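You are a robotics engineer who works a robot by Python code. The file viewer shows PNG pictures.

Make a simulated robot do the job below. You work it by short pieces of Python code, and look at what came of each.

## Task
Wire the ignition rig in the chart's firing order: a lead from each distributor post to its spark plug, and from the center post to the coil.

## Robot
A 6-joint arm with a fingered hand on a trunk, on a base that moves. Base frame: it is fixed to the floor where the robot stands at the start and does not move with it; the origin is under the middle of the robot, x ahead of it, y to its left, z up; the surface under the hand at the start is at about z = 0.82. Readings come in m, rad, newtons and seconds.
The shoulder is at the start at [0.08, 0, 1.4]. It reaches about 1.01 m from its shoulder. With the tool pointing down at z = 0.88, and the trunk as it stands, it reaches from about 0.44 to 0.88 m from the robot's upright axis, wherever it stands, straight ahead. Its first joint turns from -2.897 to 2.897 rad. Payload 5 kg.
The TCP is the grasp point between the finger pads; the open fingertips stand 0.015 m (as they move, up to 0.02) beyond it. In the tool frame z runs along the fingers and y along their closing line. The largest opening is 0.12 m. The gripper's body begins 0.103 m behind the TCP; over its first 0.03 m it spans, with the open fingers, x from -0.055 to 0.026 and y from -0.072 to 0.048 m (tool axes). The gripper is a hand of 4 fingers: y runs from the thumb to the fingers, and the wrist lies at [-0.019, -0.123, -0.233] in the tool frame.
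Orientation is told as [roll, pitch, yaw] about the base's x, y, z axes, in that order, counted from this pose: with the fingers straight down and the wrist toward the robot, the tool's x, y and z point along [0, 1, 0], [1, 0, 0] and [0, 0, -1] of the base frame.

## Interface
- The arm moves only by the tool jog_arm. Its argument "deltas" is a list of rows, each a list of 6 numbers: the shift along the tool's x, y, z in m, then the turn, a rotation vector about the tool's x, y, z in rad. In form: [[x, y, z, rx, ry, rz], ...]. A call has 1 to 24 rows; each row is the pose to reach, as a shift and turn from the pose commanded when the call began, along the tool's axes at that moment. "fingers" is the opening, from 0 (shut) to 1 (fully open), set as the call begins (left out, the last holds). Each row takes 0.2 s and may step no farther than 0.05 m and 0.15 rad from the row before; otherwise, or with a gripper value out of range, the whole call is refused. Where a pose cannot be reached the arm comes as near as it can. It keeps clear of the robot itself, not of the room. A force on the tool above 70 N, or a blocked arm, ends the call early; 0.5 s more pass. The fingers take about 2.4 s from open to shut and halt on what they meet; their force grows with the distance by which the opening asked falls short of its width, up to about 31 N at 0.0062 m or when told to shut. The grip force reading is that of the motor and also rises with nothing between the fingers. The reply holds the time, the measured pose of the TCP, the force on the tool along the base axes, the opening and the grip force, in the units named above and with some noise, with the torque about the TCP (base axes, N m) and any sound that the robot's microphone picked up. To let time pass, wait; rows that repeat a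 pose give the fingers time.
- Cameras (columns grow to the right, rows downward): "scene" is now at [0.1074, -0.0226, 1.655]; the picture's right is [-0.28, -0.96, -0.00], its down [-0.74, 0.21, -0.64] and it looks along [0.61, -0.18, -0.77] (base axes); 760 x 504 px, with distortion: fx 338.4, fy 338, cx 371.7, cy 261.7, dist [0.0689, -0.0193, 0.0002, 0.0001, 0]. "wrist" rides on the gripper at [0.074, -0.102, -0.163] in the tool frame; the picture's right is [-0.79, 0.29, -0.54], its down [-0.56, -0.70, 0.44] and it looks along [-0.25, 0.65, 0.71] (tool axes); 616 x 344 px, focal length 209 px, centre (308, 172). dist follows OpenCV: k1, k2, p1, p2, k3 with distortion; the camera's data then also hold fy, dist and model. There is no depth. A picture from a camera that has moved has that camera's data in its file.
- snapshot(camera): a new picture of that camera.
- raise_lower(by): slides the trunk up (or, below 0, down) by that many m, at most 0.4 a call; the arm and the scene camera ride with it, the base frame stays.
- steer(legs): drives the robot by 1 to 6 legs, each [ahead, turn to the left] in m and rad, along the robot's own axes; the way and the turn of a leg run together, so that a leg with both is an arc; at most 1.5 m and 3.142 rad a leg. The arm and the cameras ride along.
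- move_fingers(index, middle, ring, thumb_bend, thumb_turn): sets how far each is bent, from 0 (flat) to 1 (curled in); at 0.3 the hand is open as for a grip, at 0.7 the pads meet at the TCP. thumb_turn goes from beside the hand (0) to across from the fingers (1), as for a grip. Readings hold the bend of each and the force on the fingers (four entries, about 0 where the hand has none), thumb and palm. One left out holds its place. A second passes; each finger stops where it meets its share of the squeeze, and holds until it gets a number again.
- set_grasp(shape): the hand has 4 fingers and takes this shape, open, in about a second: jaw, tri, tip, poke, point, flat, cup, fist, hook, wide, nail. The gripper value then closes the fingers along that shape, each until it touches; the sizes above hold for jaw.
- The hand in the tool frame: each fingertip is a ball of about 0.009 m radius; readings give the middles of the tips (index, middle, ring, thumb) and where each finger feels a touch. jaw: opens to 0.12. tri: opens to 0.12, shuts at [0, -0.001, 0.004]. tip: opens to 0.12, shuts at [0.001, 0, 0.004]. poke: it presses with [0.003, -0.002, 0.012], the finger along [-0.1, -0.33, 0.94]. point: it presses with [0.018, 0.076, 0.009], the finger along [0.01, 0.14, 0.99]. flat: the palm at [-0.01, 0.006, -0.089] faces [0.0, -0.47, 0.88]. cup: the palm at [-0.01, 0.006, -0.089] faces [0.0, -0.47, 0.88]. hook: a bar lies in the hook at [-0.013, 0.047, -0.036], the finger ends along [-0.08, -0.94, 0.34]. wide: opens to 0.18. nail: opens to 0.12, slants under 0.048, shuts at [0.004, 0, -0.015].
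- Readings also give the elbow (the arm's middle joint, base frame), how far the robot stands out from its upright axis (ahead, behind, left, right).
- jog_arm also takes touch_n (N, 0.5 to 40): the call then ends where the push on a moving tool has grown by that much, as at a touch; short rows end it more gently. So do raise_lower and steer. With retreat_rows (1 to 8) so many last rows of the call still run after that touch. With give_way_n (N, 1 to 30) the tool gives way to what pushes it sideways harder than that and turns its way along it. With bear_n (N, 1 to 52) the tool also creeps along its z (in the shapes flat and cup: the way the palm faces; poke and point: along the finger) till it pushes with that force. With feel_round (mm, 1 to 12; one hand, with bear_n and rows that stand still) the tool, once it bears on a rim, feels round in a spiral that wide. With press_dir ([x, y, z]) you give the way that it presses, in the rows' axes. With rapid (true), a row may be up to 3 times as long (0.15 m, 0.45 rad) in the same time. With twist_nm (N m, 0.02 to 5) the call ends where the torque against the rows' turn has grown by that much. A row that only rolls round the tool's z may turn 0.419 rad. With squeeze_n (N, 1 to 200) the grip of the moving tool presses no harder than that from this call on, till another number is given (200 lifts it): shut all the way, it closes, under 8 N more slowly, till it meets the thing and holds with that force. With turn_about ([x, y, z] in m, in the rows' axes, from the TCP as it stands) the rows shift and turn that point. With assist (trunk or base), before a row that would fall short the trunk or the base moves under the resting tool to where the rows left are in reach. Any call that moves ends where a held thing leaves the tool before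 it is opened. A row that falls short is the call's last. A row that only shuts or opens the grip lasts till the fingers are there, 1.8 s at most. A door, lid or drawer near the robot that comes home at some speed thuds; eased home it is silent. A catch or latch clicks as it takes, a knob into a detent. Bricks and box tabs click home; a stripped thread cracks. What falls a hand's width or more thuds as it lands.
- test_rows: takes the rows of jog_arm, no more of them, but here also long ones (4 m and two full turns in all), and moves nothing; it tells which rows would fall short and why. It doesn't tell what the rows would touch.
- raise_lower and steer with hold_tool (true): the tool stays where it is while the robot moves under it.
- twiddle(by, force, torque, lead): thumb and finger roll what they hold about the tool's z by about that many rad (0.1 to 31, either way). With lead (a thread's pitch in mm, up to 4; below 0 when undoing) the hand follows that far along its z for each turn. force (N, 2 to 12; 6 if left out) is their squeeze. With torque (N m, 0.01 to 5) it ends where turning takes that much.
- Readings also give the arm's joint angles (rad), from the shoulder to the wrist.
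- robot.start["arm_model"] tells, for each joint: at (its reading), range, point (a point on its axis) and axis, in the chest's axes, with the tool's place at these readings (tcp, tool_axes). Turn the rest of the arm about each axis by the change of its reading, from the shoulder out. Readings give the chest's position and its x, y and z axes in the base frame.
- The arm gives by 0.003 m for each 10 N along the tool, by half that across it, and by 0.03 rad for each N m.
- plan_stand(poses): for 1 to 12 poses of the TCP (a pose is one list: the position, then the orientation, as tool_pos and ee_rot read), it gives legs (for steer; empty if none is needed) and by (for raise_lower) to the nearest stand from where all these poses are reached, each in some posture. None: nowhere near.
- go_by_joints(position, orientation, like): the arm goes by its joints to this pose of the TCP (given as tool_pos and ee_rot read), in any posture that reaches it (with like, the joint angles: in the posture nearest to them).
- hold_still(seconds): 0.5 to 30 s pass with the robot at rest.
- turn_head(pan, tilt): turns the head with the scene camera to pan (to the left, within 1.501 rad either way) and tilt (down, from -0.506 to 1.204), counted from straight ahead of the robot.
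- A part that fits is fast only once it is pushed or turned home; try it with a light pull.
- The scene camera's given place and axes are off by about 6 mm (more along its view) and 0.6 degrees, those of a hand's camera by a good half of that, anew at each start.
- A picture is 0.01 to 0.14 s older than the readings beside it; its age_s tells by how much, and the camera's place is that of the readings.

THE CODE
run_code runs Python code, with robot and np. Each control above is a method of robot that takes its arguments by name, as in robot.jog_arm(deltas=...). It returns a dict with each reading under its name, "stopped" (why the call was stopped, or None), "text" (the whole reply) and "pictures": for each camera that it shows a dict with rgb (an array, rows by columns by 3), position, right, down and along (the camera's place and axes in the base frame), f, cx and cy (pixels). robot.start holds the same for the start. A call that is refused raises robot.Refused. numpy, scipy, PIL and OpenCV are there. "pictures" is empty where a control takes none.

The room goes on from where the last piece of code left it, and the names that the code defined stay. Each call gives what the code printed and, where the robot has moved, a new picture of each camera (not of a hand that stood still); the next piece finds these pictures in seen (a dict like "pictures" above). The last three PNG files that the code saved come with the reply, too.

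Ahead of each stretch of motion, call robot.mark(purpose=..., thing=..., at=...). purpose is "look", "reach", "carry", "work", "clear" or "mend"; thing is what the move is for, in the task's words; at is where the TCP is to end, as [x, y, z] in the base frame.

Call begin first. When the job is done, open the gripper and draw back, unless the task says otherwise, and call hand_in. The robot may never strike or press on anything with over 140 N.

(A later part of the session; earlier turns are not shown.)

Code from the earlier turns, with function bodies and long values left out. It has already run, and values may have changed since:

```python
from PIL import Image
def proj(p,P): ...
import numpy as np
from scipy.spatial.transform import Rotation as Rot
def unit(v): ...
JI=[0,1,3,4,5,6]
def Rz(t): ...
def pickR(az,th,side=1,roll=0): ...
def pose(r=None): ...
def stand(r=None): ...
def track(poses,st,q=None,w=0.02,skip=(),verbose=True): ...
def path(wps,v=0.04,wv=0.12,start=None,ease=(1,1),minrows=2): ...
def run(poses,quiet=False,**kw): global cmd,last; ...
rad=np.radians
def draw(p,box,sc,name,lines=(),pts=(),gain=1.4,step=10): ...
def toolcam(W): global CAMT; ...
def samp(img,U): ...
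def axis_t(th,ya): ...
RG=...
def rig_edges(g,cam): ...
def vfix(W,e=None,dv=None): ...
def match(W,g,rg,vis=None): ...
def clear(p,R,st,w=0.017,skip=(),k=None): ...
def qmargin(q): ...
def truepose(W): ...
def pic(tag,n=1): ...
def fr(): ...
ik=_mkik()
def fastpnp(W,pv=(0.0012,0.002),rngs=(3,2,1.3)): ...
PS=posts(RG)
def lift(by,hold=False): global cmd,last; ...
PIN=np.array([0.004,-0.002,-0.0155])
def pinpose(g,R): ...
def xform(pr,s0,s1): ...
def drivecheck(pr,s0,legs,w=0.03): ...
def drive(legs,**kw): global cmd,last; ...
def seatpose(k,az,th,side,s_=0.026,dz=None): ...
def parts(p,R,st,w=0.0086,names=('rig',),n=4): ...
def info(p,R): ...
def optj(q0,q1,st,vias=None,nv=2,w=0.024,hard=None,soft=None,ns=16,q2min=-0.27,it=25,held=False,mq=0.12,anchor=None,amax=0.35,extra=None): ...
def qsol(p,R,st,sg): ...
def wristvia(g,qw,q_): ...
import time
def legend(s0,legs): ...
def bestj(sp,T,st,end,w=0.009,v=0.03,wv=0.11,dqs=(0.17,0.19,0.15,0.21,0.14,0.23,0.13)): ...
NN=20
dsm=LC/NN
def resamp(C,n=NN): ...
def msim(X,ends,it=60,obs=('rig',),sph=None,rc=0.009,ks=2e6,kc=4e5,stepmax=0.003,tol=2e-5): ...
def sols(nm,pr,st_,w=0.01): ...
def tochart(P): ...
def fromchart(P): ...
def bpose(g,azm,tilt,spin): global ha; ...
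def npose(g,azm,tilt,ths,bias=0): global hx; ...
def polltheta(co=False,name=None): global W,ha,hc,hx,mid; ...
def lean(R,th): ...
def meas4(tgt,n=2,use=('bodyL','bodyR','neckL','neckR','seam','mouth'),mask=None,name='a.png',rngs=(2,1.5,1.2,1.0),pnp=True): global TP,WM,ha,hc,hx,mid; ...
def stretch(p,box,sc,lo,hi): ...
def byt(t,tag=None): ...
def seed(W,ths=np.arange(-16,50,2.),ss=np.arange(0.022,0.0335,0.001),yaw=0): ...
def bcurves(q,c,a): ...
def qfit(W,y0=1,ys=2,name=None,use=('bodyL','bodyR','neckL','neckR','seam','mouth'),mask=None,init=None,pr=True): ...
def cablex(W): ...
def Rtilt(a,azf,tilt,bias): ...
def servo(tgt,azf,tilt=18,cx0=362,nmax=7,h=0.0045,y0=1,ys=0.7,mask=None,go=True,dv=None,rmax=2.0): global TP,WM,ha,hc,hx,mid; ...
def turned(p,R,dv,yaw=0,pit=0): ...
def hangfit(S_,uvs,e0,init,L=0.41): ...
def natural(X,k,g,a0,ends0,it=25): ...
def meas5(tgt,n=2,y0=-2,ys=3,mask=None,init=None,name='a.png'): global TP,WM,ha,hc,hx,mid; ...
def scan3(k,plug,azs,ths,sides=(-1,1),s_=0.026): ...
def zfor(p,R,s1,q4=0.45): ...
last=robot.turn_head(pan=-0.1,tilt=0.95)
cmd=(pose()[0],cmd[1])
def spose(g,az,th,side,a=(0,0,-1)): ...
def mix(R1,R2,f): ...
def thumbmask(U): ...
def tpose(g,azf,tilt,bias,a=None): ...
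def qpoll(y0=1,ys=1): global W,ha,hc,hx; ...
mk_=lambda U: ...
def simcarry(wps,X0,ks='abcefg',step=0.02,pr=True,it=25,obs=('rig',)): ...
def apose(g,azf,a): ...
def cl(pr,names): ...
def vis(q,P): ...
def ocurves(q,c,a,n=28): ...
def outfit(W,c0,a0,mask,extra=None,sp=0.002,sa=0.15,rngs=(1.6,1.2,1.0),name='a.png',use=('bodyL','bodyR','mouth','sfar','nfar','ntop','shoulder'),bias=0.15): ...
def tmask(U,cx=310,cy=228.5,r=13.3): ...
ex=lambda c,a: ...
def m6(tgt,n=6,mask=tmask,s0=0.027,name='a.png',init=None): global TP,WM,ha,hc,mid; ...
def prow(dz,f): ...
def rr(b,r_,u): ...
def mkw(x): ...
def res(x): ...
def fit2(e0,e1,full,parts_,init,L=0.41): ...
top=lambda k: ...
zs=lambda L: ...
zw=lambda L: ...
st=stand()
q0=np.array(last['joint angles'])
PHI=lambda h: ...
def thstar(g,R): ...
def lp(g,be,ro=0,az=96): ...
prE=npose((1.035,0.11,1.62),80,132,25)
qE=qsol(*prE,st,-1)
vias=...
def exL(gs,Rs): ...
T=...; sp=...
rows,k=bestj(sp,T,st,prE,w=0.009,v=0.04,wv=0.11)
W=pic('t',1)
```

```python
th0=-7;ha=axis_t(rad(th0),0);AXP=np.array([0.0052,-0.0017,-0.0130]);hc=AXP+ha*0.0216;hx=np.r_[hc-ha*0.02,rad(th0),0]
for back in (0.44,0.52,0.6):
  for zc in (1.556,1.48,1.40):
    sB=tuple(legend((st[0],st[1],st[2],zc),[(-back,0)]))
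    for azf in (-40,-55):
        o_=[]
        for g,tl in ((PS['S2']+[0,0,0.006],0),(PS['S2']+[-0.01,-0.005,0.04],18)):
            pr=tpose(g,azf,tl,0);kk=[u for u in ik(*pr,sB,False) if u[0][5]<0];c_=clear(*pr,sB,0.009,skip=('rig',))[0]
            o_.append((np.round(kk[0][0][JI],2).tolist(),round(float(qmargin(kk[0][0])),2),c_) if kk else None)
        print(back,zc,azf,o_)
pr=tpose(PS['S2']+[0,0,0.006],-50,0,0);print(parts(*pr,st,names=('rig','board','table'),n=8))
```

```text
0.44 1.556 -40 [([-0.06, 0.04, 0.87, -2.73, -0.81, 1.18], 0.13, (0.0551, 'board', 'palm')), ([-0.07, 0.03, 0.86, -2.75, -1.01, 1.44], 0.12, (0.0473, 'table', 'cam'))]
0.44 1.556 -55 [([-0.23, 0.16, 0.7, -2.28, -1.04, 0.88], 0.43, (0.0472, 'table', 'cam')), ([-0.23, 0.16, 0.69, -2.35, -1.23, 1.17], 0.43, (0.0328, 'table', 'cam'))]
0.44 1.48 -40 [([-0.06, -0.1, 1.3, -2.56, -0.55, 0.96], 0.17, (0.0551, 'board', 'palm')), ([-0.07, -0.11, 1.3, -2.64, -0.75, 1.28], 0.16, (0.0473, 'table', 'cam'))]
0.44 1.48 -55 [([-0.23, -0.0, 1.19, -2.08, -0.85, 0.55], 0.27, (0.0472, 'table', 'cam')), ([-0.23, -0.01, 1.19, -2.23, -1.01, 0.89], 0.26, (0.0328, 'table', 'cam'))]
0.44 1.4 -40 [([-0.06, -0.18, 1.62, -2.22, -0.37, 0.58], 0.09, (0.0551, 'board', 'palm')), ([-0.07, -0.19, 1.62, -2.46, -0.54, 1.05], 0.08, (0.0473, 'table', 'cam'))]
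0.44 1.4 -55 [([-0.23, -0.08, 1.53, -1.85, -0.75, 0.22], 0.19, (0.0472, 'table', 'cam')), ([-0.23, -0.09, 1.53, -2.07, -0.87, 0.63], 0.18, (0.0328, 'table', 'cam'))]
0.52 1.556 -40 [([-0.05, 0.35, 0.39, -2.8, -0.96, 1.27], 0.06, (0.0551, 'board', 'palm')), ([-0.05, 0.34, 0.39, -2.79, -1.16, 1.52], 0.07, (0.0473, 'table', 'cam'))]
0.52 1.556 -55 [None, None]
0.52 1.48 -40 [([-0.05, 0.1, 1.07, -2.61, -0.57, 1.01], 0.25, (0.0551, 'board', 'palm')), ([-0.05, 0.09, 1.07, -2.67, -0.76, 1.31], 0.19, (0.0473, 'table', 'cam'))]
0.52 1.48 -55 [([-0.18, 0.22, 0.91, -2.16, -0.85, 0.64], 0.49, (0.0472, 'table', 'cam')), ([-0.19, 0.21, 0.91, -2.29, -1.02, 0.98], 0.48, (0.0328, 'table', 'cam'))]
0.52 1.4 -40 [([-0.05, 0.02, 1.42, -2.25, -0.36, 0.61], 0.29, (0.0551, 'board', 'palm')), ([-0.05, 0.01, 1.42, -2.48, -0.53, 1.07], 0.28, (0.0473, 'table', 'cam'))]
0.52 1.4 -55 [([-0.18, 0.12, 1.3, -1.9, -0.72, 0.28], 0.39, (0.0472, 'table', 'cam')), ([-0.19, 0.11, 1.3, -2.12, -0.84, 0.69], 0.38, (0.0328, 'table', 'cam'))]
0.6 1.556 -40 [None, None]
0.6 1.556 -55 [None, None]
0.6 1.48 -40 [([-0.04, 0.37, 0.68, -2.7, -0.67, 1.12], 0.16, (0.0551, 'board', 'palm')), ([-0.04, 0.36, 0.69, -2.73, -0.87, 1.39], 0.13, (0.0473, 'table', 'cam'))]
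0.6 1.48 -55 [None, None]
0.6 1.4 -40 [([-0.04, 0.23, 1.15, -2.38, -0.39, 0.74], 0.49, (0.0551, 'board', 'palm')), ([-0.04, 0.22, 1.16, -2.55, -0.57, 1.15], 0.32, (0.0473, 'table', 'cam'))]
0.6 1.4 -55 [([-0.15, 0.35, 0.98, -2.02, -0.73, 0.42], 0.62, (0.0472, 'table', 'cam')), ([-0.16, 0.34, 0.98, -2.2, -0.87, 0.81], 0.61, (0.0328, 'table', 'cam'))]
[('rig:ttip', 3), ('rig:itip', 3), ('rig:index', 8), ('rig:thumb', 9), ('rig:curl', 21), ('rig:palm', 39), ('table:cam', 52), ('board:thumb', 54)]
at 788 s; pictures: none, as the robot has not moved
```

```python
st=stand();q0=np.array(last['joint angles']);print(np.round(q0,2))
for azm,tl in ((80,132),(70,130),(60,125),(60,150),(90,150),(120,160)):
    pr=npose((1.035,0.11,1.61),azm,tl,-3);print(np.round(pr[1][:,2],2),end=' ');sols(str((azm,tl)),pr,st)
sB=tuple(legend((st[0],st[1],st[2],1.47),[(-0.5,0)]))
for g,azm,tl in (((0.5,0.04,1.5),70,130),((0.47,0.08,1.4),55,100),((0.46,0.10,1.25),45,76),((0.46,0.10,1.12),42,54),((0.48,0.10,1.01),40,33)):
    pr=npose(g,azm,tl,-7);print(np.round(pr[1][:,2],2),end=' ');sols(str((g,azm,tl)),pr,sB)
```

```text
[ 0.46  0.38  0.    1.12  1.68 -1.18  0.09]
[ 0.98 -0.21 -0.04] (80, 132) [([0.05, 0.54, 2.12, -1.06, -0.85, 1.28], 0.45), ([0.05, 0.54, 2.12, 2.08, 0.85, -1.86], 0.45)] [(0.0322, 'cab_b', 'fore'), (0.0536, 'cab_f', 'fore'), (0.0583, 'cab_g', 'fore')]
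[ 0.92 -0.38 -0.03] (70, 130) [([-0.01, 0.58, 2.03, -1.33, -0.91, 1.37], 0.53), ([-0.01, 0.58, 2.03, 1.81, 0.91, -1.77], 0.53)] [(0.0375, 'cab_b', 'fore'), (0.065, 'cab_f', 'fore'), (0.0672, 'cab_g', 'fore')]
[ 0.84 -0.54 -0.03] (60, 125) [([-0.05, 0.61, 1.94, -1.56, -0.96, 1.39], 0.62), ([-0.05, 0.61, 1.94, 1.58, 0.96, -1.75], 0.62)] [(0.0441, 'cab_b', 'fore'), (0.0766, 'cab_f', 'fore'), (0.0774, 'cab_g', 'fore')]
[ 0.85 -0.52 -0.05] (60, 150) [([-0.1, 0.72, 1.85, -1.58, -1.26, 1.71], 0.71), ([-0.1, 0.72, 1.85, 1.56, 1.26, -1.43], 0.71)] [(0.0767, 'cab_b', 'fore'), (0.1053, 'cab_a', 'fore'), (0.1145, 'door', 'thumb')]
[ 1.   -0.03 -0.05] (90, 150) [([0.07, 0.58, 2.18, -0.82, -1.03, 1.4], 0.38), ([0.07, 0.58, 2.18, 2.32, 1.03, -1.75], 0.38)] [(0.0372, 'cab_b', 'fore'), (0.0673, 'cab_f', 'fore'), (0.0708, 'cab_g', 'fore')]
[ 0.87  0.48 -0.05] (120, 160) [([0.35, 0.6, 2.25, 0.07, -1.12, 1.24], 0.31), ([0.35, 0.6, 2.25, -3.07, 1.12, -1.9], -0.21)] [(0.0606, 'cab_b', 'fore'), (0.0853, 'cab_f', 'fore'), (0.0995, 'cab_g', 'fore')]
[ 0.9  -0.43 -0.08] ((0.5, 0.04, 1.5), 70, 130) [([-0.1, 0.5, 2.13, -1.42, -1.01, 1.32], 0.43), ([-0.1, 0.5, 2.13, 1.73, 1.01, -1.82], 0.43)] [(0.3365, 'cab_f', 'fore'), (0.3385, 'cab_g', 'fore'), (0.3737, 'rig', 'fore')]
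[ 0.74 -0.67 -0.02] ((0.47, 0.08, 1.4), 55, 100) [([-0.19, 0.26, 2.03, -1.89, -0.94, 1.28], 0.53), ([-0.19, 0.26, 2.03, 1.26, 0.94, -1.86], 0.53)] [(0.2435, 'cab_g', 'cam'), (0.247, 'cab_f', 'cam'), (0.2604, 'cab_d', 'cam')]
[ 0.62 -0.79  0.03] ((0.46, 0.1, 1.25), 45, 76) [([-0.23, 0.09, 1.78, -2.16, -1.04, 1.28], 0.36), ([-0.23, 0.09, 1.78, 0.98, 1.04, -1.86], 0.36)] [(0.156, 'cab_g', 'cam'), (0.165, 'cab_f', 'cam'), (0.1918, 'rig', 'cam')]
[ 0.59 -0.8   0.07] ((0.46, 0.1, 1.12), 42, 54) [([-0.21, 0.01, 1.55, -2.27, -1.02, 1.23], 0.28), ([-0.21, 0.01, 1.55, 0.87, 1.02, -1.91], 0.28)] [(0.119, 'cab_f', 'index'), (0.1352, 'rig', 'cam'), (0.147, 'cab_g', 'index')]
[ 0.59 -0.8   0.1 ] ((0.48, 0.1, 1.01), 40, 33) [([-0.17, 0.05, 1.27, -2.34, -0.97, 1.12], 0.32), ([-0.17, 0.05, 1.27, 0.8, 0.97, -2.02], 0.32)] [(0.0725, 'cab_f', 'index'), (0.08, 'board', 'cam'), (0.0887, 'rig', 'thumb')]
at 788 s; pictures: none, as the robot has not moved
```

```python
for zc in (1.47,1.40,1.33):
    s1=(sB[0],sB[1],sB[2],zc);print(zc)
    sols(' S2',tpose(PS['S2']+[0,0,0.006],-52,0,0),s1)
    for az in (-10,10): sols(' hang az%d'%az,spose((0.37,0.04,0.68),az,20,-1),s1)
    for az in (0,20): sols(' P7 az%d'%az,seatpose('P7',az,20,-1),s1)
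scan3('P7',[],range(-30,61,10),(10,20,30,40),sides=(-1,))
```

```text
1.47
 S2 [([-0.17, 0.11, 1.09, -2.17, -0.76, 0.61], 0.38), ([-0.17, 0.11, 1.09, 0.97, 0.76, -2.53], 0.38)] [(0.0034, 'rig', 'ttip'), (0.0514, 'cab_f', 'index'), (0.0539, 'board', 'thumb')]
 hang az-10 [([0.63, 0.17, 0.46, 1.93, -0.99, 2.39], 0.42), ([0.63, 0.17, 0.46, -1.21, 0.99, -0.75], 0.42)] [(0.1035, 'board', 'curl'), (0.128, 'rig', 'curl'), (0.2812, 'chart', 'curl')]
 hang az10 [] [(0.1085, 'board', 'curl'), (0.1382, 'rig', 'curl'), (0.28, 'foot', 'thumb')]
 P7 az0 [([0.1, 0.23, 1.48, 0.96, -0.72, -2.36], 0.5), ([0.1, 0.23, 1.48, -2.18, 0.72, 0.78], 0.5)] [(0.0055, 'rig', 'index'), (0.0159, 'cab_g', 'curl'), (0.0281, 'cab_e', 'ttip')]
 P7 az20 [([0.22, 0.37, 1.28, 1.22, -1.11, -2.7], 0.3), ([0.22, 0.37, 1.28, -1.92, 1.11, 0.44], 0.64)] [(0.0057, 'rig', 'index'), (0.0241, 'cab_e', 'ttip'), (0.0281, 'cab_g', 'curl')]
1.4
 S2 [([-0.17, 0.04, 1.39, -1.92, -0.65, 0.29], 0.31), ([-0.17, 0.04, 1.39, 1.22, 0.65, -2.86], 0.15)] [(0.0034, 'rig', 'ttip'), (0.0514, 'cab_f', 'index'), (0.0539, 'board', 'thumb')]
 hang az-10 [([0.63, -0.08, 1.08, 1.66, -0.9, 2.85], 0.15), ([0.63, -0.08, 1.08, -1.48, 0.9, -0.29], 0.19)] [(0.1035, 'board', 'curl'), (0.128, 'rig', 'curl'), (0.2812, 'chart', 'curl')]
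 hang az10 [([0.75, 0.11, 0.86, 1.42, -1.3, 2.8], 0.2), ([0.75, 0.11, 0.86, -1.72, 1.3, -0.34], 0.38)] [(0.1085, 'board', 'curl'), (0.1382, 'rig', 'curl'), (0.28, 'foot', 'thumb')]
 P7 az0 [([0.1, 0.25, 1.66, 0.8, -0.85, -2.14], 0.52), ([0.1, 0.25, 1.66, -2.34, 0.85, 1.0], 0.52)] [(0.0055, 'rig', 'index'), (0.0159, 'cab_g', 'curl'), (0.0281, 'cab_e', 'ttip')]
 P7 az20 [([0.22, 0.38, 1.47, 1.14, -1.19, -2.5], 0.5), ([0.22, 0.38, 1.47, -2.0, 1.19, 0.64], 0.65)] [(0.0057, 'rig', 'index'), (0.0241, 'cab_e', 'ttip'), (0.0281, 'cab_g', 'curl')]
1.33
 S2 [([-0.17, 0.02, 1.63, -1.63, -0.61, -0.07], 0.29), ([-0.17, 0.02, 1.63, 1.51, 0.61, 3.07], -0.07)] [(0.0034, 'rig', 'ttip'), (0.0514, 'cab_f', 'index'), (0.0539, 'board', 'thumb')]
 hang az-10 [([0.63, -0.18, 1.43, 1.47, -0.9, -3.13], -0.13), ([0.63, -0.18, 1.43, -1.67, 0.9, 0.01], 0.09)] [(0.1035, 'board', 'curl'), (0.128, 'rig', 'curl'), (0.2812, 'chart', 'curl')]
 hang az10 [([0.75, -0.01, 1.26, 1.35, -1.35, 3.07], -0.07), ([0.75, -0.01, 1.26, -1.79, 1.35, -0.07], 0.26)] [(0.1085, 'board', 'curl'), (0.1382, 'rig', 'curl'), (0.28, 'foot', 'thumb')]
 P7 az0 [([0.1, 0.3, 1.8, 0.7, -0.99, -1.98], 0.57), ([0.1, 0.3, 1.8, -2.44, 0.99, 1.17], 0.43)] [(0.0055, 'rig', 'index'), (0.0159, 'cab_g', 'curl'), (0.0281, 'cab_e', 'ttip')]
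 P7 az20 [([0.22, 0.42, 1.61, 1.08, -1.27, -2.32], 0.68), ([0.22, 0.42, 1.61, -2.06, 1.27, 0.82], 0.69)] [(0.0057, 'rig', 'index'), (0.0241, 'cab_e', 'ttip'), (0.0281, 'cab_g', 'curl')]
P7 side -1 th 10 -10:1/c99/g11 0:4/c99/g19 10:4/c99/g26 20:4/c99/e24 30:6/c99/e22 40:4/c99/e19 50:0/c99/f4
P7 side -1 th 20 -10:2/c99/g8 0:5/c99/g15 10:5/c99/g21 20:5/c99/e24 30:6/c99/e21 40:4/c99/e18 50:0/c99/f0
P7 side -1 th 30 -10:2/c99/g5 0:7/c99/g11 10:6/c99/g15 20:7/c99/g20 30:7/c99/e20 40:4/c99/f14 50:0/c99/f-4
P7 side -1 th 40 -10:1/c99/g0 0:7/c99/g6 10:7/c99/g11 20:7/c99/g14 30:7/c99/g18 40:4/c99/f6 50:0/c99/f-10
at 788 s; pictures: none, as the robot has not moved
```

```python
prE=npose((1.035,0.11,1.61),68,138,-3);qE=qsol(*prE,st,-1);print(np.round(qE,2))
def exL(gs,Rs):
    r=[]
    for g,R in zip(gs,Rs):
        t,k_=thstar(g,R);r+=[(t-np.interp(g[2],[1.17,1.3,1.5],[22,5,-2]))*0.15*k_,max(0,g[0]-1.05)*100,max(0,0.99-g[0])*60]
    return r
vias=[wristvia(np.array(g),qw,q0) for g,qw in (((1.03,0.2,1.33),(1.25,-0.95,0.35)),((1.035,0.15,1.46),(0.3,-0.85,0.85)),((1.035,0.12,1.55),(-0.65,-0.9,1.25)))]
sp,T=optj(q0,qE,st,vias=vias,w=0.01,hard={'chart':0.03,'door':0.05,'cab_f':0.03,'cab_b':0.03,'cab_a':0.03,'cab_g':0.03},ns=16,extra=exL,it=20)
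rows,k=bestj(sp,T,st,prE,w=0.009,v=0.04,wv=0.12)
for p,R in rows[::2]: g=p+R@PIN;print(np.round(g,3),np.round(thstar(g,R),1),np.round(R[:,2],2),clear(p,R,st,0.009,skip=('table',))[0])
drivecheck(prE,st,[(-0.5,0)],w=0.01)
```

```text
[-0.05  0.62  0.    1.99 -1.41 -1.03  1.5 ]
cost 3.75 in 5s
rows 23 joint margin 0.38 (14, 3) max dq 0.17 end q [-0.05  0.62  0.    1.99 -1.41 -1.03  1.5 ] 
 clear [(0.0276, 'chart', 'fore', 0), (0.0286, 'cab_f', 'fore', 1), (0.0303, 'cab_b', 'fore', 18), (0.0481, 'cab_g', 'fore', 16), (0.0672, 'door', 'index', 2), (0.0958, 'cab_a', 'fore', 22)]
[1.035 0.219 1.189] [23.1  1. ] [0.07 0.98 0.17] (0.0276, 'chart', 'fore')
[1.046 0.186 1.247] [13.3  1. ] [0.21 0.97 0.11] (0.0288, 'cab_f', 'fore')
[1.047 0.157 1.321] [3.8 1. ] [0.36 0.93 0.07] (0.0301, 'cab_f', 'fore')
[1.044 0.139 1.398] [1.6 1. ] [0.5  0.87 0.03] (0.03, 'cab_f', 'fore')
[1.046 0.129 1.46 ] [-0.4  1. ] [ 0.64  0.77 -0.01] (0.0297, 'cab_f', 'fore')
[1.049 0.122 1.502] [-1.5  0.9] [ 0.76  0.64 -0.02] (0.0296, 'cab_f', 'fore')
[1.05  0.116 1.532] [-2.   0.9] [ 0.87  0.49 -0.03] (0.0295, 'cab_f', 'fore')
[1.048 0.112 1.557] [-2.   0.9] [ 0.95  0.32 -0.03] (0.0304, 'cab_f', 'fore')
[1.045 0.109 1.577] [-1.7  0.8] [ 0.99  0.14 -0.02] (0.032, 'cab_b', 'fore')
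[1.042 0.107 1.592] [-2.   0.8] [ 1.   -0.07 -0.03] (0.0303, 'cab_b', 'fore')
[1.04  0.107 1.603] [-3.1  0.8] [ 0.96 -0.29 -0.04] (0.0382, 'cab_b', 'fore')
[1.035 0.11  1.61 ] [-3.   0.7] [ 0.91 -0.41 -0.04] (0.0464, 'cab_b', 'fore')
drive end [-0.169  0.059  0.179  1.556] tcp [0.555 0.011 1.608] [(0.0648, 'cab_f', 'fore'), (0.0708, 'cab_b', 'fore'), (0.0712, 'cab_g', 'fore'), (0.1098, 'cab_e', 'fore')]
at 788 s; pictures: none, as the robot has not moved
```

```python
r=run(rows,fingers=0,squeeze_n=19);fr()
W=pic('t',1);hc,ha=qfit(W,0,3,name='a.png');print(stand())
```

```text
t 792.6 stop None pos [1.0493 0.1017 1.6057] err [ 1.9  1.8 -2.1] [-0.003  0.001  0.   ] F [0.8, -0.3, 0.9] w 0.009 gf 19.1
   {'touch': [[0.0038, 0.0051, -0.0146], None, None, [0.0043, -0.01, -0.0174]], "joints allow a turn about the tool's z of": [1.745, -3.142]}
  fingers [17.5, 0.1, 0.0, 0.1, 16.3, 0.1] [0.0045, 0.0114, -0.0147] [0.0035, -0.0173, -0.017] [[0.0038, 0.0051, -0.0146], None, None, [0.0043, -0.01, -0.0174]]
theta -4.5 yaw -0.7 s 21.4 off [0.  0.4 0.3] mouth [ 26.6  -1.6 -14.4]
(0.323, 0.1478, np.float64(0.1793526412195918), 1.5561)
at 793 s; pictures: scene, wrist, a.png
```

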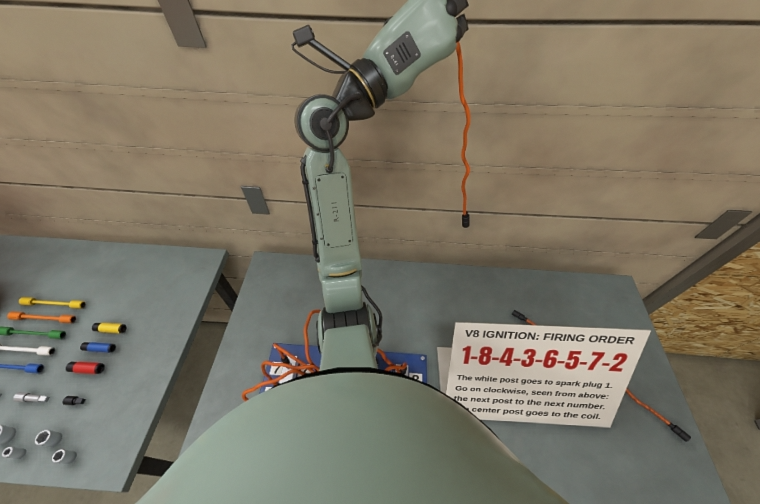

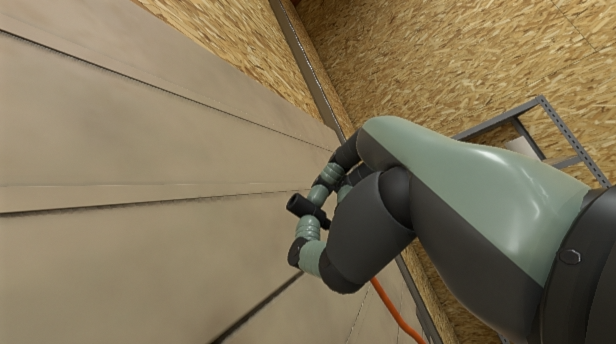

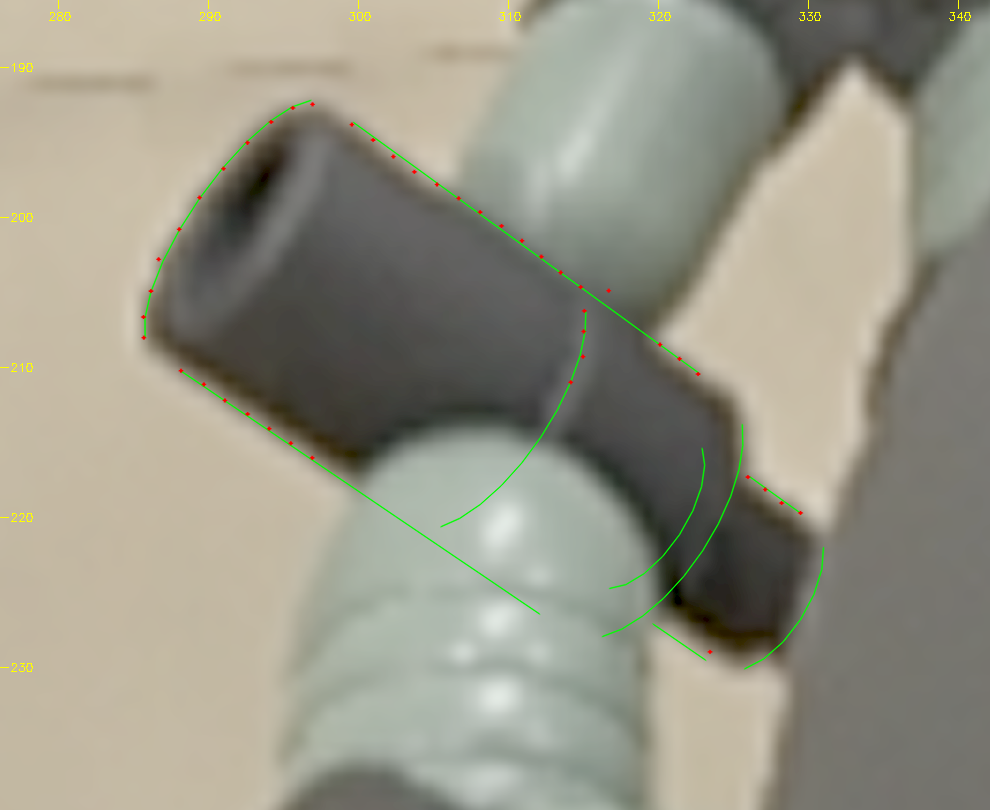

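```python
drive([[-0.5,0]]);st=stand()
W=pic('t',1);hc,ha=qfit(W,0,3,name='a.png');print(last['grasp_force'],np.round(last['joint angles'],2))
```

```text
stand [-0.1626  0.0607  0.1769  1.5566] None
t 798.9 stop None pos [0.5634 0.0127 1.6061] err [ 1.7  1.6 -2.2] [-0.002  0.002  0.001] F [1.1, 0.0, 0.0] w 0.0078 gf 18.9
   {'touch': [[0.0028, 0.0063, -0.0129], None, None, [0.0027, -0.0089, -0.0157]]}
theta 0.6 yaw -1.5 s 21.3 off [ 0.   1.5 -0.6] mouth [ 26.5  -0.7 -13.3]
18.9 [-0.05  0.62  0.    1.99 -1.41 -1.03  1.5 ]
at 799 s; pictures: scene, wrist, a.png
```

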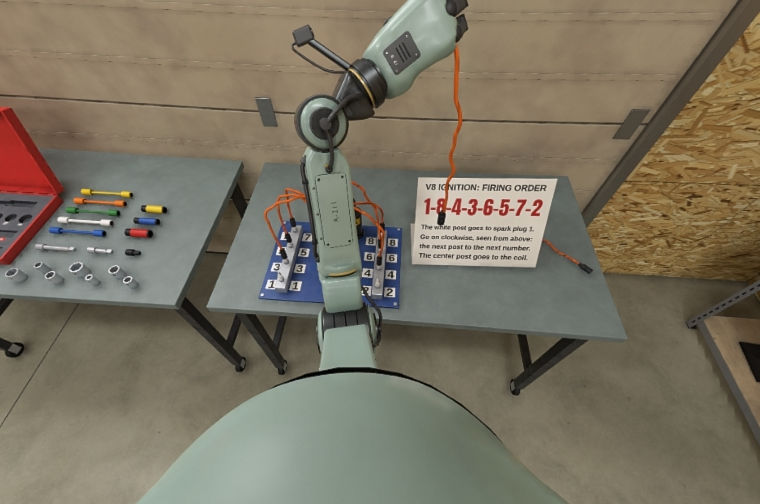

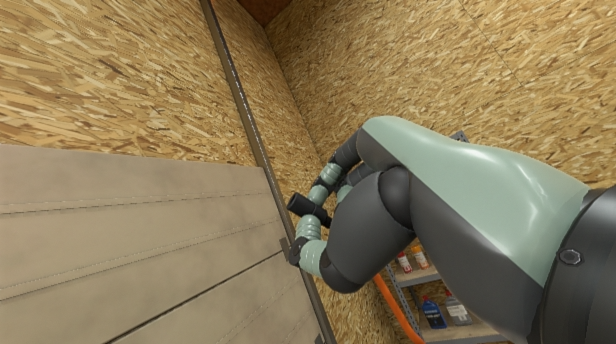

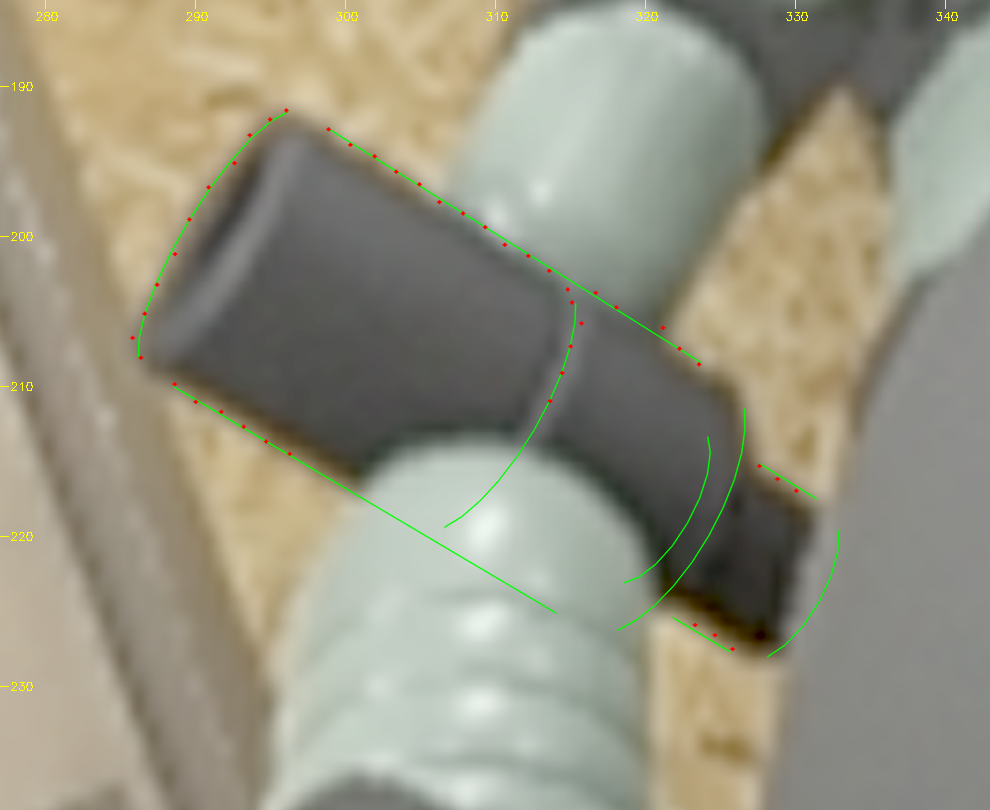

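```python
def hangshape(tilt):
    t_=np.array([np.sin(rad(tilt)),0,np.cos(rad(tilt))]);P0=t_*0.02+[0,0,2];ang=np.linspace(rad(tilt),rad(175),NN);ang=rad(tilt)+(rad(175)-rad(tilt))*(1-np.exp(-np.arange(NN)/5))
    C=np.vstack([P0,P0+np.cumsum(np.c_[np.sin(ang),0*ang,np.cos(ang)]*dsm,0)]);return msim({'h':C},{'h':((P0,t_),None)},it=200,obs=())['h']-[0,0,2]
HSH={t:hangshape(t) for t in (0,18,33,54,80,115)}
print({t:np.round(C[-1],3).tolist() for t,C in HSH.items()})
def cxmodel(th,tilt,bias,dev=0):
    a=axis_t(rad(th),0);R=Rtilt(a,0,tilt,bias);C=resamp(HSH[tilt],300)@Rz(rad(-(90+bias+dev))).T;U=proj(toolcam(W),C@R+AXP);i=np.argmax(U[:,1]>339);return round(float(U[i,0])) if U[i,1]>339 else None
for th in (20,10,0): print(th,[[cxmodel(th,tl,b) for b in (-10,0,10,20)] for tl in (18,33)])
ha=axis_t(rad(1),0);hc=AXP+ha*0.0213;hx=np.r_[hc-ha*0.02,rad(1),0]
sL=(st[0],st[1],st[2],1.47);c0=xform(cmd,st,sL)
AZF=-52
wS=[npose((0.50,0.045,1.45),58,115,1,2),tpose((0.445,0.08,1.31),AZF+4,80,5),tpose((0.445,0.10,1.15),AZF,54,9),tpose((0.485,0.104,1.02),AZF,33,10)]
rows=path(wS,v=0.03,wv=0.10,start=c0);k=track(rows,sL,w=0.009)
for w_ in wS: print(info(*w_))
```

```text
{0: [0.214, 0.0, -0.2], 18: [0.212, 0.0, -0.234], 33: [0.208, 0.0, -0.261], 54: [0.196, 0.0, -0.299], 80: [0.172, 0.0, -0.343], 115: [0.124, 0.0, -0.391]}
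20 [[367, 375, 385, 397], [374, 382, 393, 405]]
10 [[356, 366, 377, 391], [362, 372, 383, 397]]
0 [[343, 355, 368, 382], [348, 360, 373, 387]]
rows 24 joint margin 0.22 (18, 1) max dq 0.08 end q [-0.19  0.02  0.    1.35 -2.28 -0.92  1.06] 
 clear [(0.0691, 'table', 'cam', 23), (0.0723, 'cab_f', 'index', 23), (0.0893, 'board', 'cam', 23), (0.0964, 'rig', 'thumb', 23), (0.1177, 'cab_e', 'index', 23), (0.121, 'cab_g', 'index', 22)]
boot azm 58 tilt 115 | fingers az -32 down -2
boot azm 37 tilt 80 | fingers az -51 down -5
boot azm 29 tilt 54 | fingers az -55 down -7
boot azm 28 tilt 33 | fingers az -53 down -5
at 799 s; pictures: none, as the robot has not moved
```

```python
def seed(W,ths=np.arange(-30,50,2.),ss=None,yaw=0,s0=None):
    s0=s0 or S_EXP;q=toolcam(W);G=255*(W['rgb'].astype(float).mean(2)/255)**0.5;best=None
    for th in ths:
      for dn_ in (-0.001,0,0.001):
        a=axis_t(rad(th),rad(yaw));A=AXP+np.cross(a,[0,1,0])*dn_;C=bcurves(q,A+a*s0,a);sc=0
        for k in('bodyL','bodyR'):
            U=proj(q,C[k][:11]);n=unit(U[5]-proj(q,A+a*(s0-0.010)));ok=~thumbmask(U)
            if ok.any(): sc+=np.clip(samp(G,U+n*0.9)-samp(G,U-n*1.6),-10,30)[ok].sum()
        if best is None or sc>best[0]: best=(sc,th,A)
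    a=axis_t(rad(best[1]),rad(yaw));A=best[2];b2=None;dn=unit(proj(q,A+a*0.02)-proj(q,A))
    for s_ in np.arange(s0-0.003,s0+0.0041,0.0005):
        C=bcurves(q,A+a*s_,a);U=proj(q,C['seam'][2:-2]);ok=~thumbmask(U);v=np.abs(2*samp(G,U)-samp(G,U+dn*1.5)-samp(G,U-dn*1.5))[ok].mean() if ok.any() else 0
        U=proj(q,C['mouth']);v+=0.5*np.clip(samp(G,U+dn*1.2)-samp(G,U-dn*1.2),0,30).mean()
        if b2 is None or v>b2[0]: b2=(v,s_)
    return A+a*b2[1],a
S_EXP=0.0213;AXP=np.array([0.0052,-0.0010,-0.0133])
t0=time.time();th=qpoll(0,1.5);print(time.time()-t0)
lift(1.47-stand()[3]);st=stand();th=qpoll(0,1.5);ha=axis_t(rad(th),0)
wS=[npose((0.50,0.045,1.45),58,115,th,2),tpose((0.465,0.08,1.31),AZF+4,80,5),tpose((0.47,0.10,1.15),AZF,54,8)]
rows=path(wS,v=0.03,wv=0.10,ease=(1,0))
r=run(rows,fingers=0,squeeze_n=19);th=qpoll(0,1.5);ha=axis_t(rad(th),0)
r=run(path([tpose((0.495,0.102,1.0),AZF,33,8)],v=0.026,wv=0.10,ease=(0,1)));th=qpoll(0,1.5)
hc,ha=qfit(W,0,1.5,name='a.png')
```

```text
t 798.9 th 6.2 s 22.2 cx 426.0 gf 18.9 [[0.0028, 0.0063, -0.0129], None, None, [0.0027, -0.0089, -0.0157]]
3.991853713989258
t 804.1 stop None pos [0.5613 0.0126 1.5199] err [-0.4  1.5 -1.8] [-0.001  0.001 -0.   ] F [-0.1, -0.2, -0.7] w 0.0086 gf 18.9
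   {'touch': [[0.0098, 0.0054, -0.0154], None, None, [0.0066, -0.01, -0.0156]]}
t 804.1 th -4.5 s 25.2 cx 411.5 gf 18.9 [[0.0098, 0.0054, -0.0154], None, None, [0.0066, -0.01, -0.0156]]
t 808.6 stop None pos [0.4728 0.087  1.1539] err [-0.5 -0.4 -2. ] [-0.006 -0.006 -0.004] F [0.3, 0.1, 0.4] w 0.009 gf 18.3
   {'touch': [[0.0101, 0.0056, -0.0155], None, None, [0.0079, -0.012, -0.0155]], "joints allow a turn about the tool's z of": [1.222, -3.142]}
t 808.6 th -3.5 s 26.4 cx 361.0 gf 18.3 [[0.0101, 0.0056, -0.0155], None, None, [0.0079, -0.012, -0.0155]]
t 811.0 stop None pos [0.5004 0.0921 1.0042] err [-0.2  1.6 -2.3] [-0.003 -0.002  0.002] F [-1.4, -0.5, -0.9] w 0.0097 gf 19.0
   {'touch': [[0.0065, 0.0064, -0.0151], None, None, [0.0062, -0.0103, -0.0151]], "joints allow a turn about the tool's z of": [0.524, -2.967]}
t 811.0 th 5.7 s 24.3 cx 367.5 gf 19.0 [[0.0065, 0.0064, -0.0151], None, None, [0.0062, -0.0103, -0.0151]]
theta 5.7 yaw 7.0 s 24.3 off [-0.2  0.7  0.9] mouth [ 29.    2.6 -10. ]
at 811 s; pictures: scene, wrist, a.png
```

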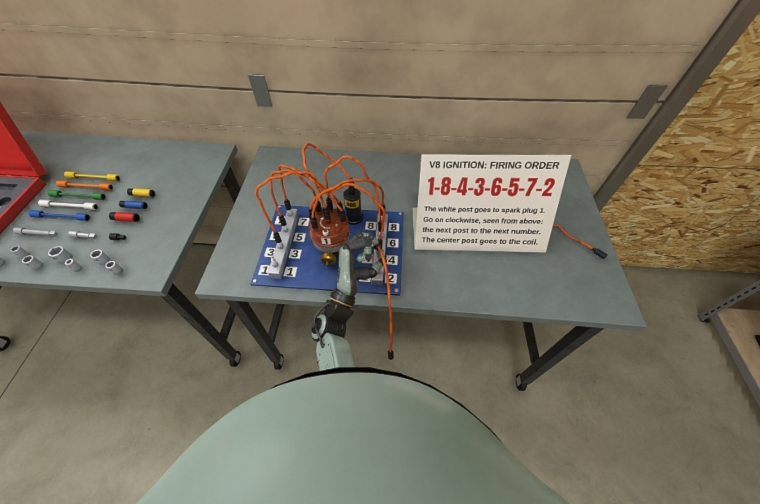

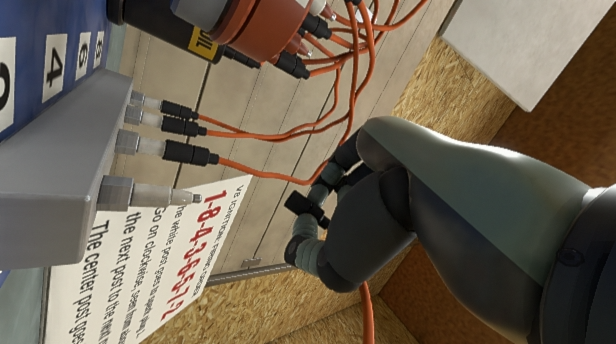

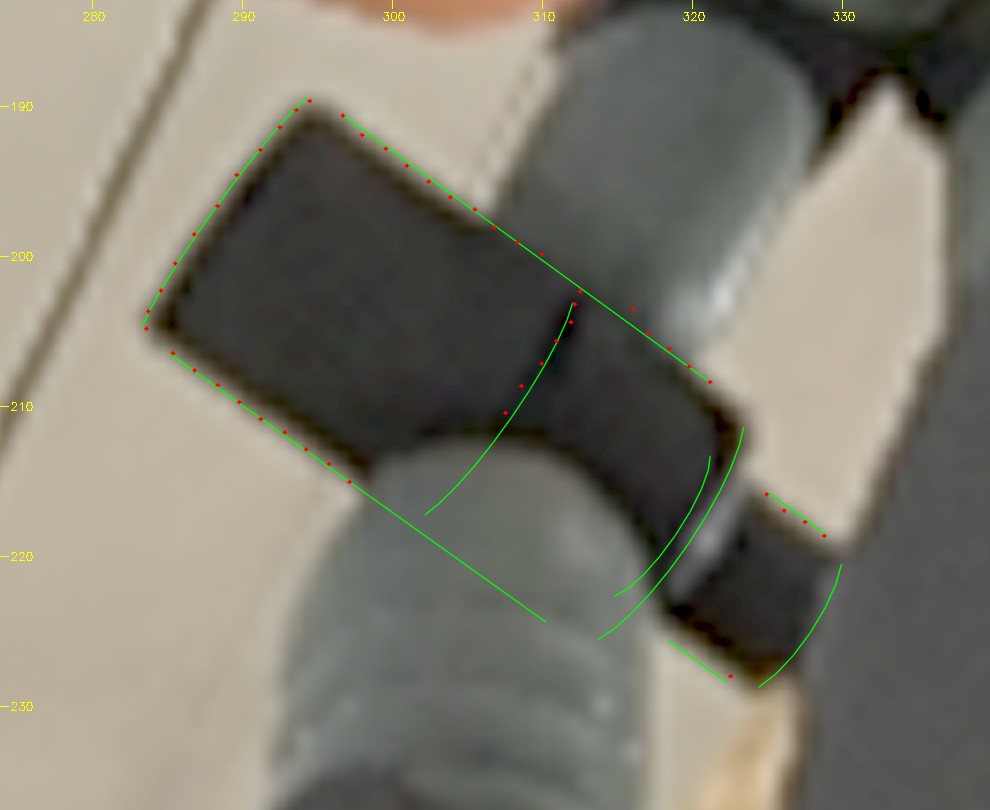

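```python
print(last['fingertips']);Wk=W;qT=toolcam(W)
def dynmask():
    t=np.array(last['fingertips'][3]);u=proj(qT,t);r=0.0105/np.linalg.norm(t-qT['position'])*W['f']*1.03+1.3
    return lambda U:(np.hypot(U[:,0]-u[0],U[:,1]-u[1])<r)|((U[:,1]>u[1])&(np.abs(U[:,0]-u[0])<r))|(U[:,0]>333.5-(U[:,1]-208)*0.3-1.2)
t=np.array(last['fingertips'][3]);print(proj(qT,t),0.0105/np.linalg.norm(t-qT['position'])*W['f'])
def mktempl(yaw,s0):
    T=[]
    for th in np.arange(-30,50,2.):
        for dn_ in (-0.0012,0,0.0012):
            a=axis_t(rad(th),rad(yaw));A=AXP+np.cross(a,[0,1,0])*dn_;C=bcurves(qT,A+a*s0,a);Us=[];Ns=[]
            for k in('bodyL','bodyR'):
                U=proj(qT,C[k][2:13]);Us.append(U);Ns.append(np.tile(unit(U[5]-proj(qT,A+a*(s0-0.0135))),(11,1)))
            T.append((th,A,a,np.vstack(Us),np.vstack(Ns),proj(qT,C['mouth']),proj(qT,A+a*0.021)-proj(qT,A+a*0.020)))
    return dict(T=T,U=np.array([t[3] for t in T]),N=np.array([t[4] for t in T]),s0=s0)
def fseed(W,TM,mask):
    G=255*(W['rgb'].astype(float).mean(2)/255)**0.5;U=TM['U'].reshape(-1,2);N=TM['N'].reshape(-1,2)
    sc=(np.clip(samp(G,U+N*0.9)-samp(G,U-N*1.6),-10,30)*~mask(U)).reshape(len(TM['T']),-1).sum(1);th,A,a,_,_,Um,dn=TM['T'][sc.argmax()]
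    ds=np.arange(-4,4.1,0.5);P=(Um[None]+ds[:,None,None]*dn).reshape(-1,2);d1=unit(dn);v=np.clip(samp(G,P+d1*1.0)-samp(G,P-d1*1.0),0,40).reshape(len(ds),-1).mean(1)
    return A+a*(TM['s0']+ds[v.argmax()]*0.001),a
AXP=np.array([0.0058,-0.0008,-0.0130]);TM=mktempl(6,0.024)
t0=time.time();mk_=dynmask();ini=fseed(W,TM,mk_);t1=time.time();c_,a_=qfit(W,6,2,mask=mk_,init=ini);t2=time.time();print(ini,t1-t0,t2-t1)
W['dv']=np.zeros(6);t0=time.time();print(fastpnp(W,rngs=(2,1.3)),time.time()-t0,np.round(W['dv']*1000,1));TP=truepose(W);print('true-cmd',(TP[0]-cmd[0])*1000)
c_,a_=qfit(W,6,2,mask=mk_,init=ini,name='a.png')
Image.fromarray(draw(W,(60,130,260,280),5,None,pts=[(proj(vfix(W),[PS['S2'],PS['S2']-[0,0,0.008],PS['S4']]),(255,0,0))],gain=1.3,step=20)).save('b.png');print(TP[1]@a_,info(*cmd))
```

```text
[[0.0054, 0.0131, -0.0135], [-0.0104, -0.0038, -0.0685], [-0.033, -0.0045, -0.0785], [0.0068, -0.0176, -0.0175]]
[306.5538 226.7646] 12.151452659206791
theta 5.5 yaw 6.8 s 23.5 off [-0.2  0.7  0.8] mouth [ 28.9   2.6 -10. ]
(array([ 0.0287,  0.0016, -0.0138]), array([ 0.9939,  0.1045, -0.0347])) 0.01115727424621582 0.3674654960632324
(93, 0.4893414167871835) 0.28401708602905273 [ 1.6 -0.3  0.1  0.6 -6.4  3.5]
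true-cmd [-0.2065  2.1587 -0.0564]
theta 5.5 yaw 6.8 s 23.5 off [-0.2  0.7  0.8] mouth [ 28.9   2.6 -10. ]
[ 0.6262  0.2128 -0.7501] boot azm 18 tilt 42 | fingers az -55 down -7
at 811 s; pictures: a.png, b.png
```

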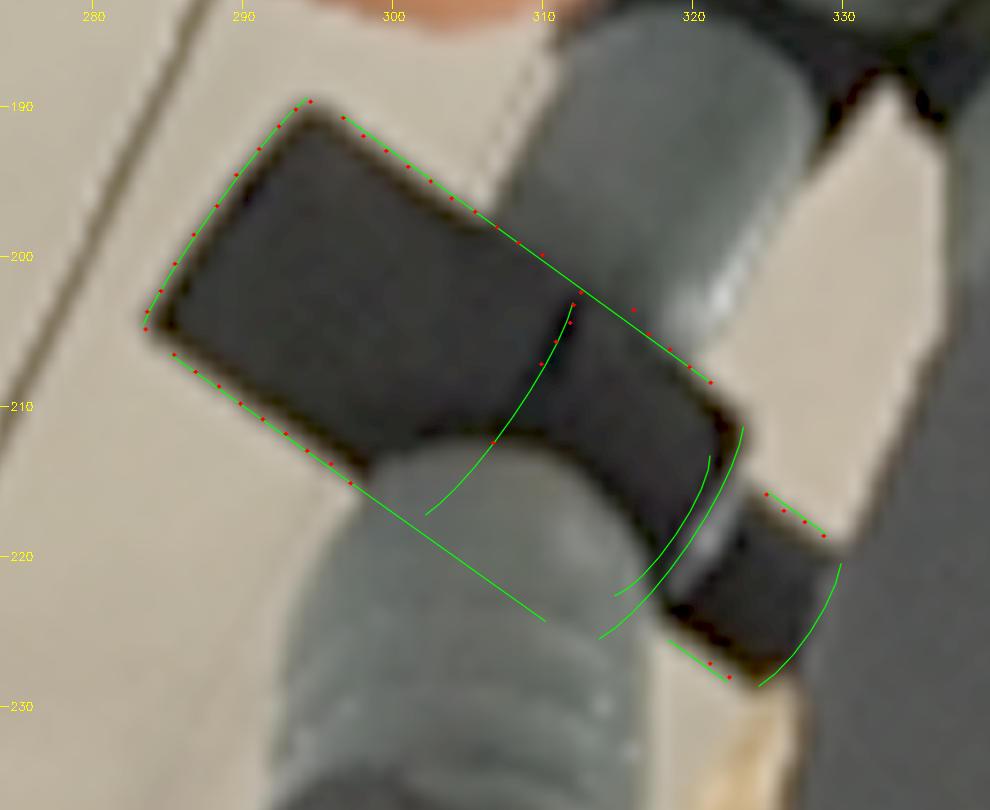

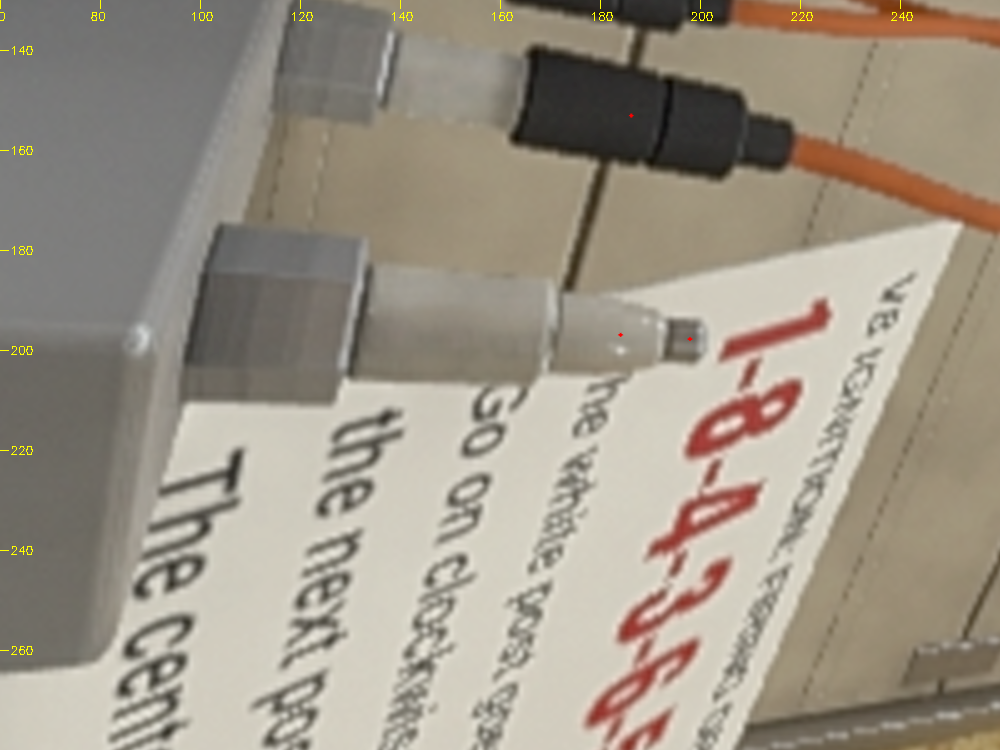

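```python
def fseed(W,TM,mask):
    G=255*(W['rgb'].astype(float).mean(2)/255)**0.5;U=TM['U'].reshape(-1,2);N=TM['N'].reshape(-1,2)
    sc=(np.clip(samp(G,U+N*0.6)-samp(G,U-N*0.9),-10,70)*~mask(U)).reshape(len(TM['T']),-1).sum(1);th,A,a,_,_,Um,dn=TM['T'][sc.argmax()]
    ds=np.arange(-4,4.1,0.5);P=(Um[None]+ds[:,None,None]*dn).reshape(-1,2);d1=unit(dn);v=np.clip(samp(G,P+d1*0.6)-samp(G,P-d1*0.8),0,70).reshape(len(ds),-1).mean(1)
    return A+a*(TM['s0']+ds[v.argmax()]*0.001),a
AXP=np.array([0.0057,-0.0005,-0.0127]);TM=mktempl(6,0.024);print(fseed(W,TM,mk_))
W['dv']=np.zeros(6);t0=time.time();print(fastpnp(W,rngs=(4,3,2,1.3)),time.time()-t0,np.round(W['dv']*1000,1));TP=truepose(W);print('true-cmd',(TP[0]-cmd[0])*1000,'read-cmd',(pose()[0]-cmd[0])*1000)
Wv=vfix(W);e,N_,ok,K,vs=match(W,RG,1.3,None);Pp=rig_edges(RG,Wv['position'])[0]
Image.fromarray(draw(W,(0,0,330,280),3.5,None,pts=[(proj(Wv,Pp[vs]) if vs is not None else [],(0,255,0)),(e[ok],(255,0,0)),(proj(Wv,PS['S2']),(255,0,255))],gain=1.3,step=20)).save('b.png')
print({k:v for k,v in RG.items()} if isinstance(RG,dict) else RG)
```

```text
(array([ 0.0294,  0.002 , -0.0097]), array([0.9794, 0.1045, 0.1727]))
(111, 0.22662661438465395) 0.33107781410217285 [ 0.8 -1.8 -2.1 -3.2 -0.1 -1.6]
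true-cmd [-1.8613  3.6852 -1.2361] read-cmd [-0.1516  1.556  -2.3475]
{'cx': 0.6208877556861783, 'cy': 0.26368233111440564, 'yaw': 0.0014867142771898406, 'hx': 0.17, 'hy': 0.23, 'zb': 0.8282180171800257, 'px': -0.1153, 'pitch': 0.07008412699669503, 'by': 0.15784979191677237, 'lo': 0.04023976999781334, 'ls': 0.018402611353009888, 'lx': 0.0, 'bw': 0.017101397594704006, 'b0': 0.02948700355869495, 'b1': 0.02886720863259959, 'zk': 0.8598963699055278, 'r1': 0.005019398189315673, 'r2': 0.006670574684663134, 'z2': 0.886, 'z1': 0.902, 'pz': 0.9073280495464001, 'r0': 0.003, 'dx': -0.010200315474191866, 'dy': -0.0003162030631086245, 'R': 0.0461110027525644, 'ph': -0.00017859600890561452, 'dz': 0.9829949950949706, 'cz': 0.9888209076223068, 'rt': 0.008075978540117448, 'rp': 0.004543312735765488, 'lp': 0.018, 'ht': 0.012, 'rcap': 0.06, 'kx': 0.12790107915035118, 'ky': -0.054886135441150244, 'kz': 0.9801830764669887, 'rk': 0.025}
at 811 s; pictures: b.png
```

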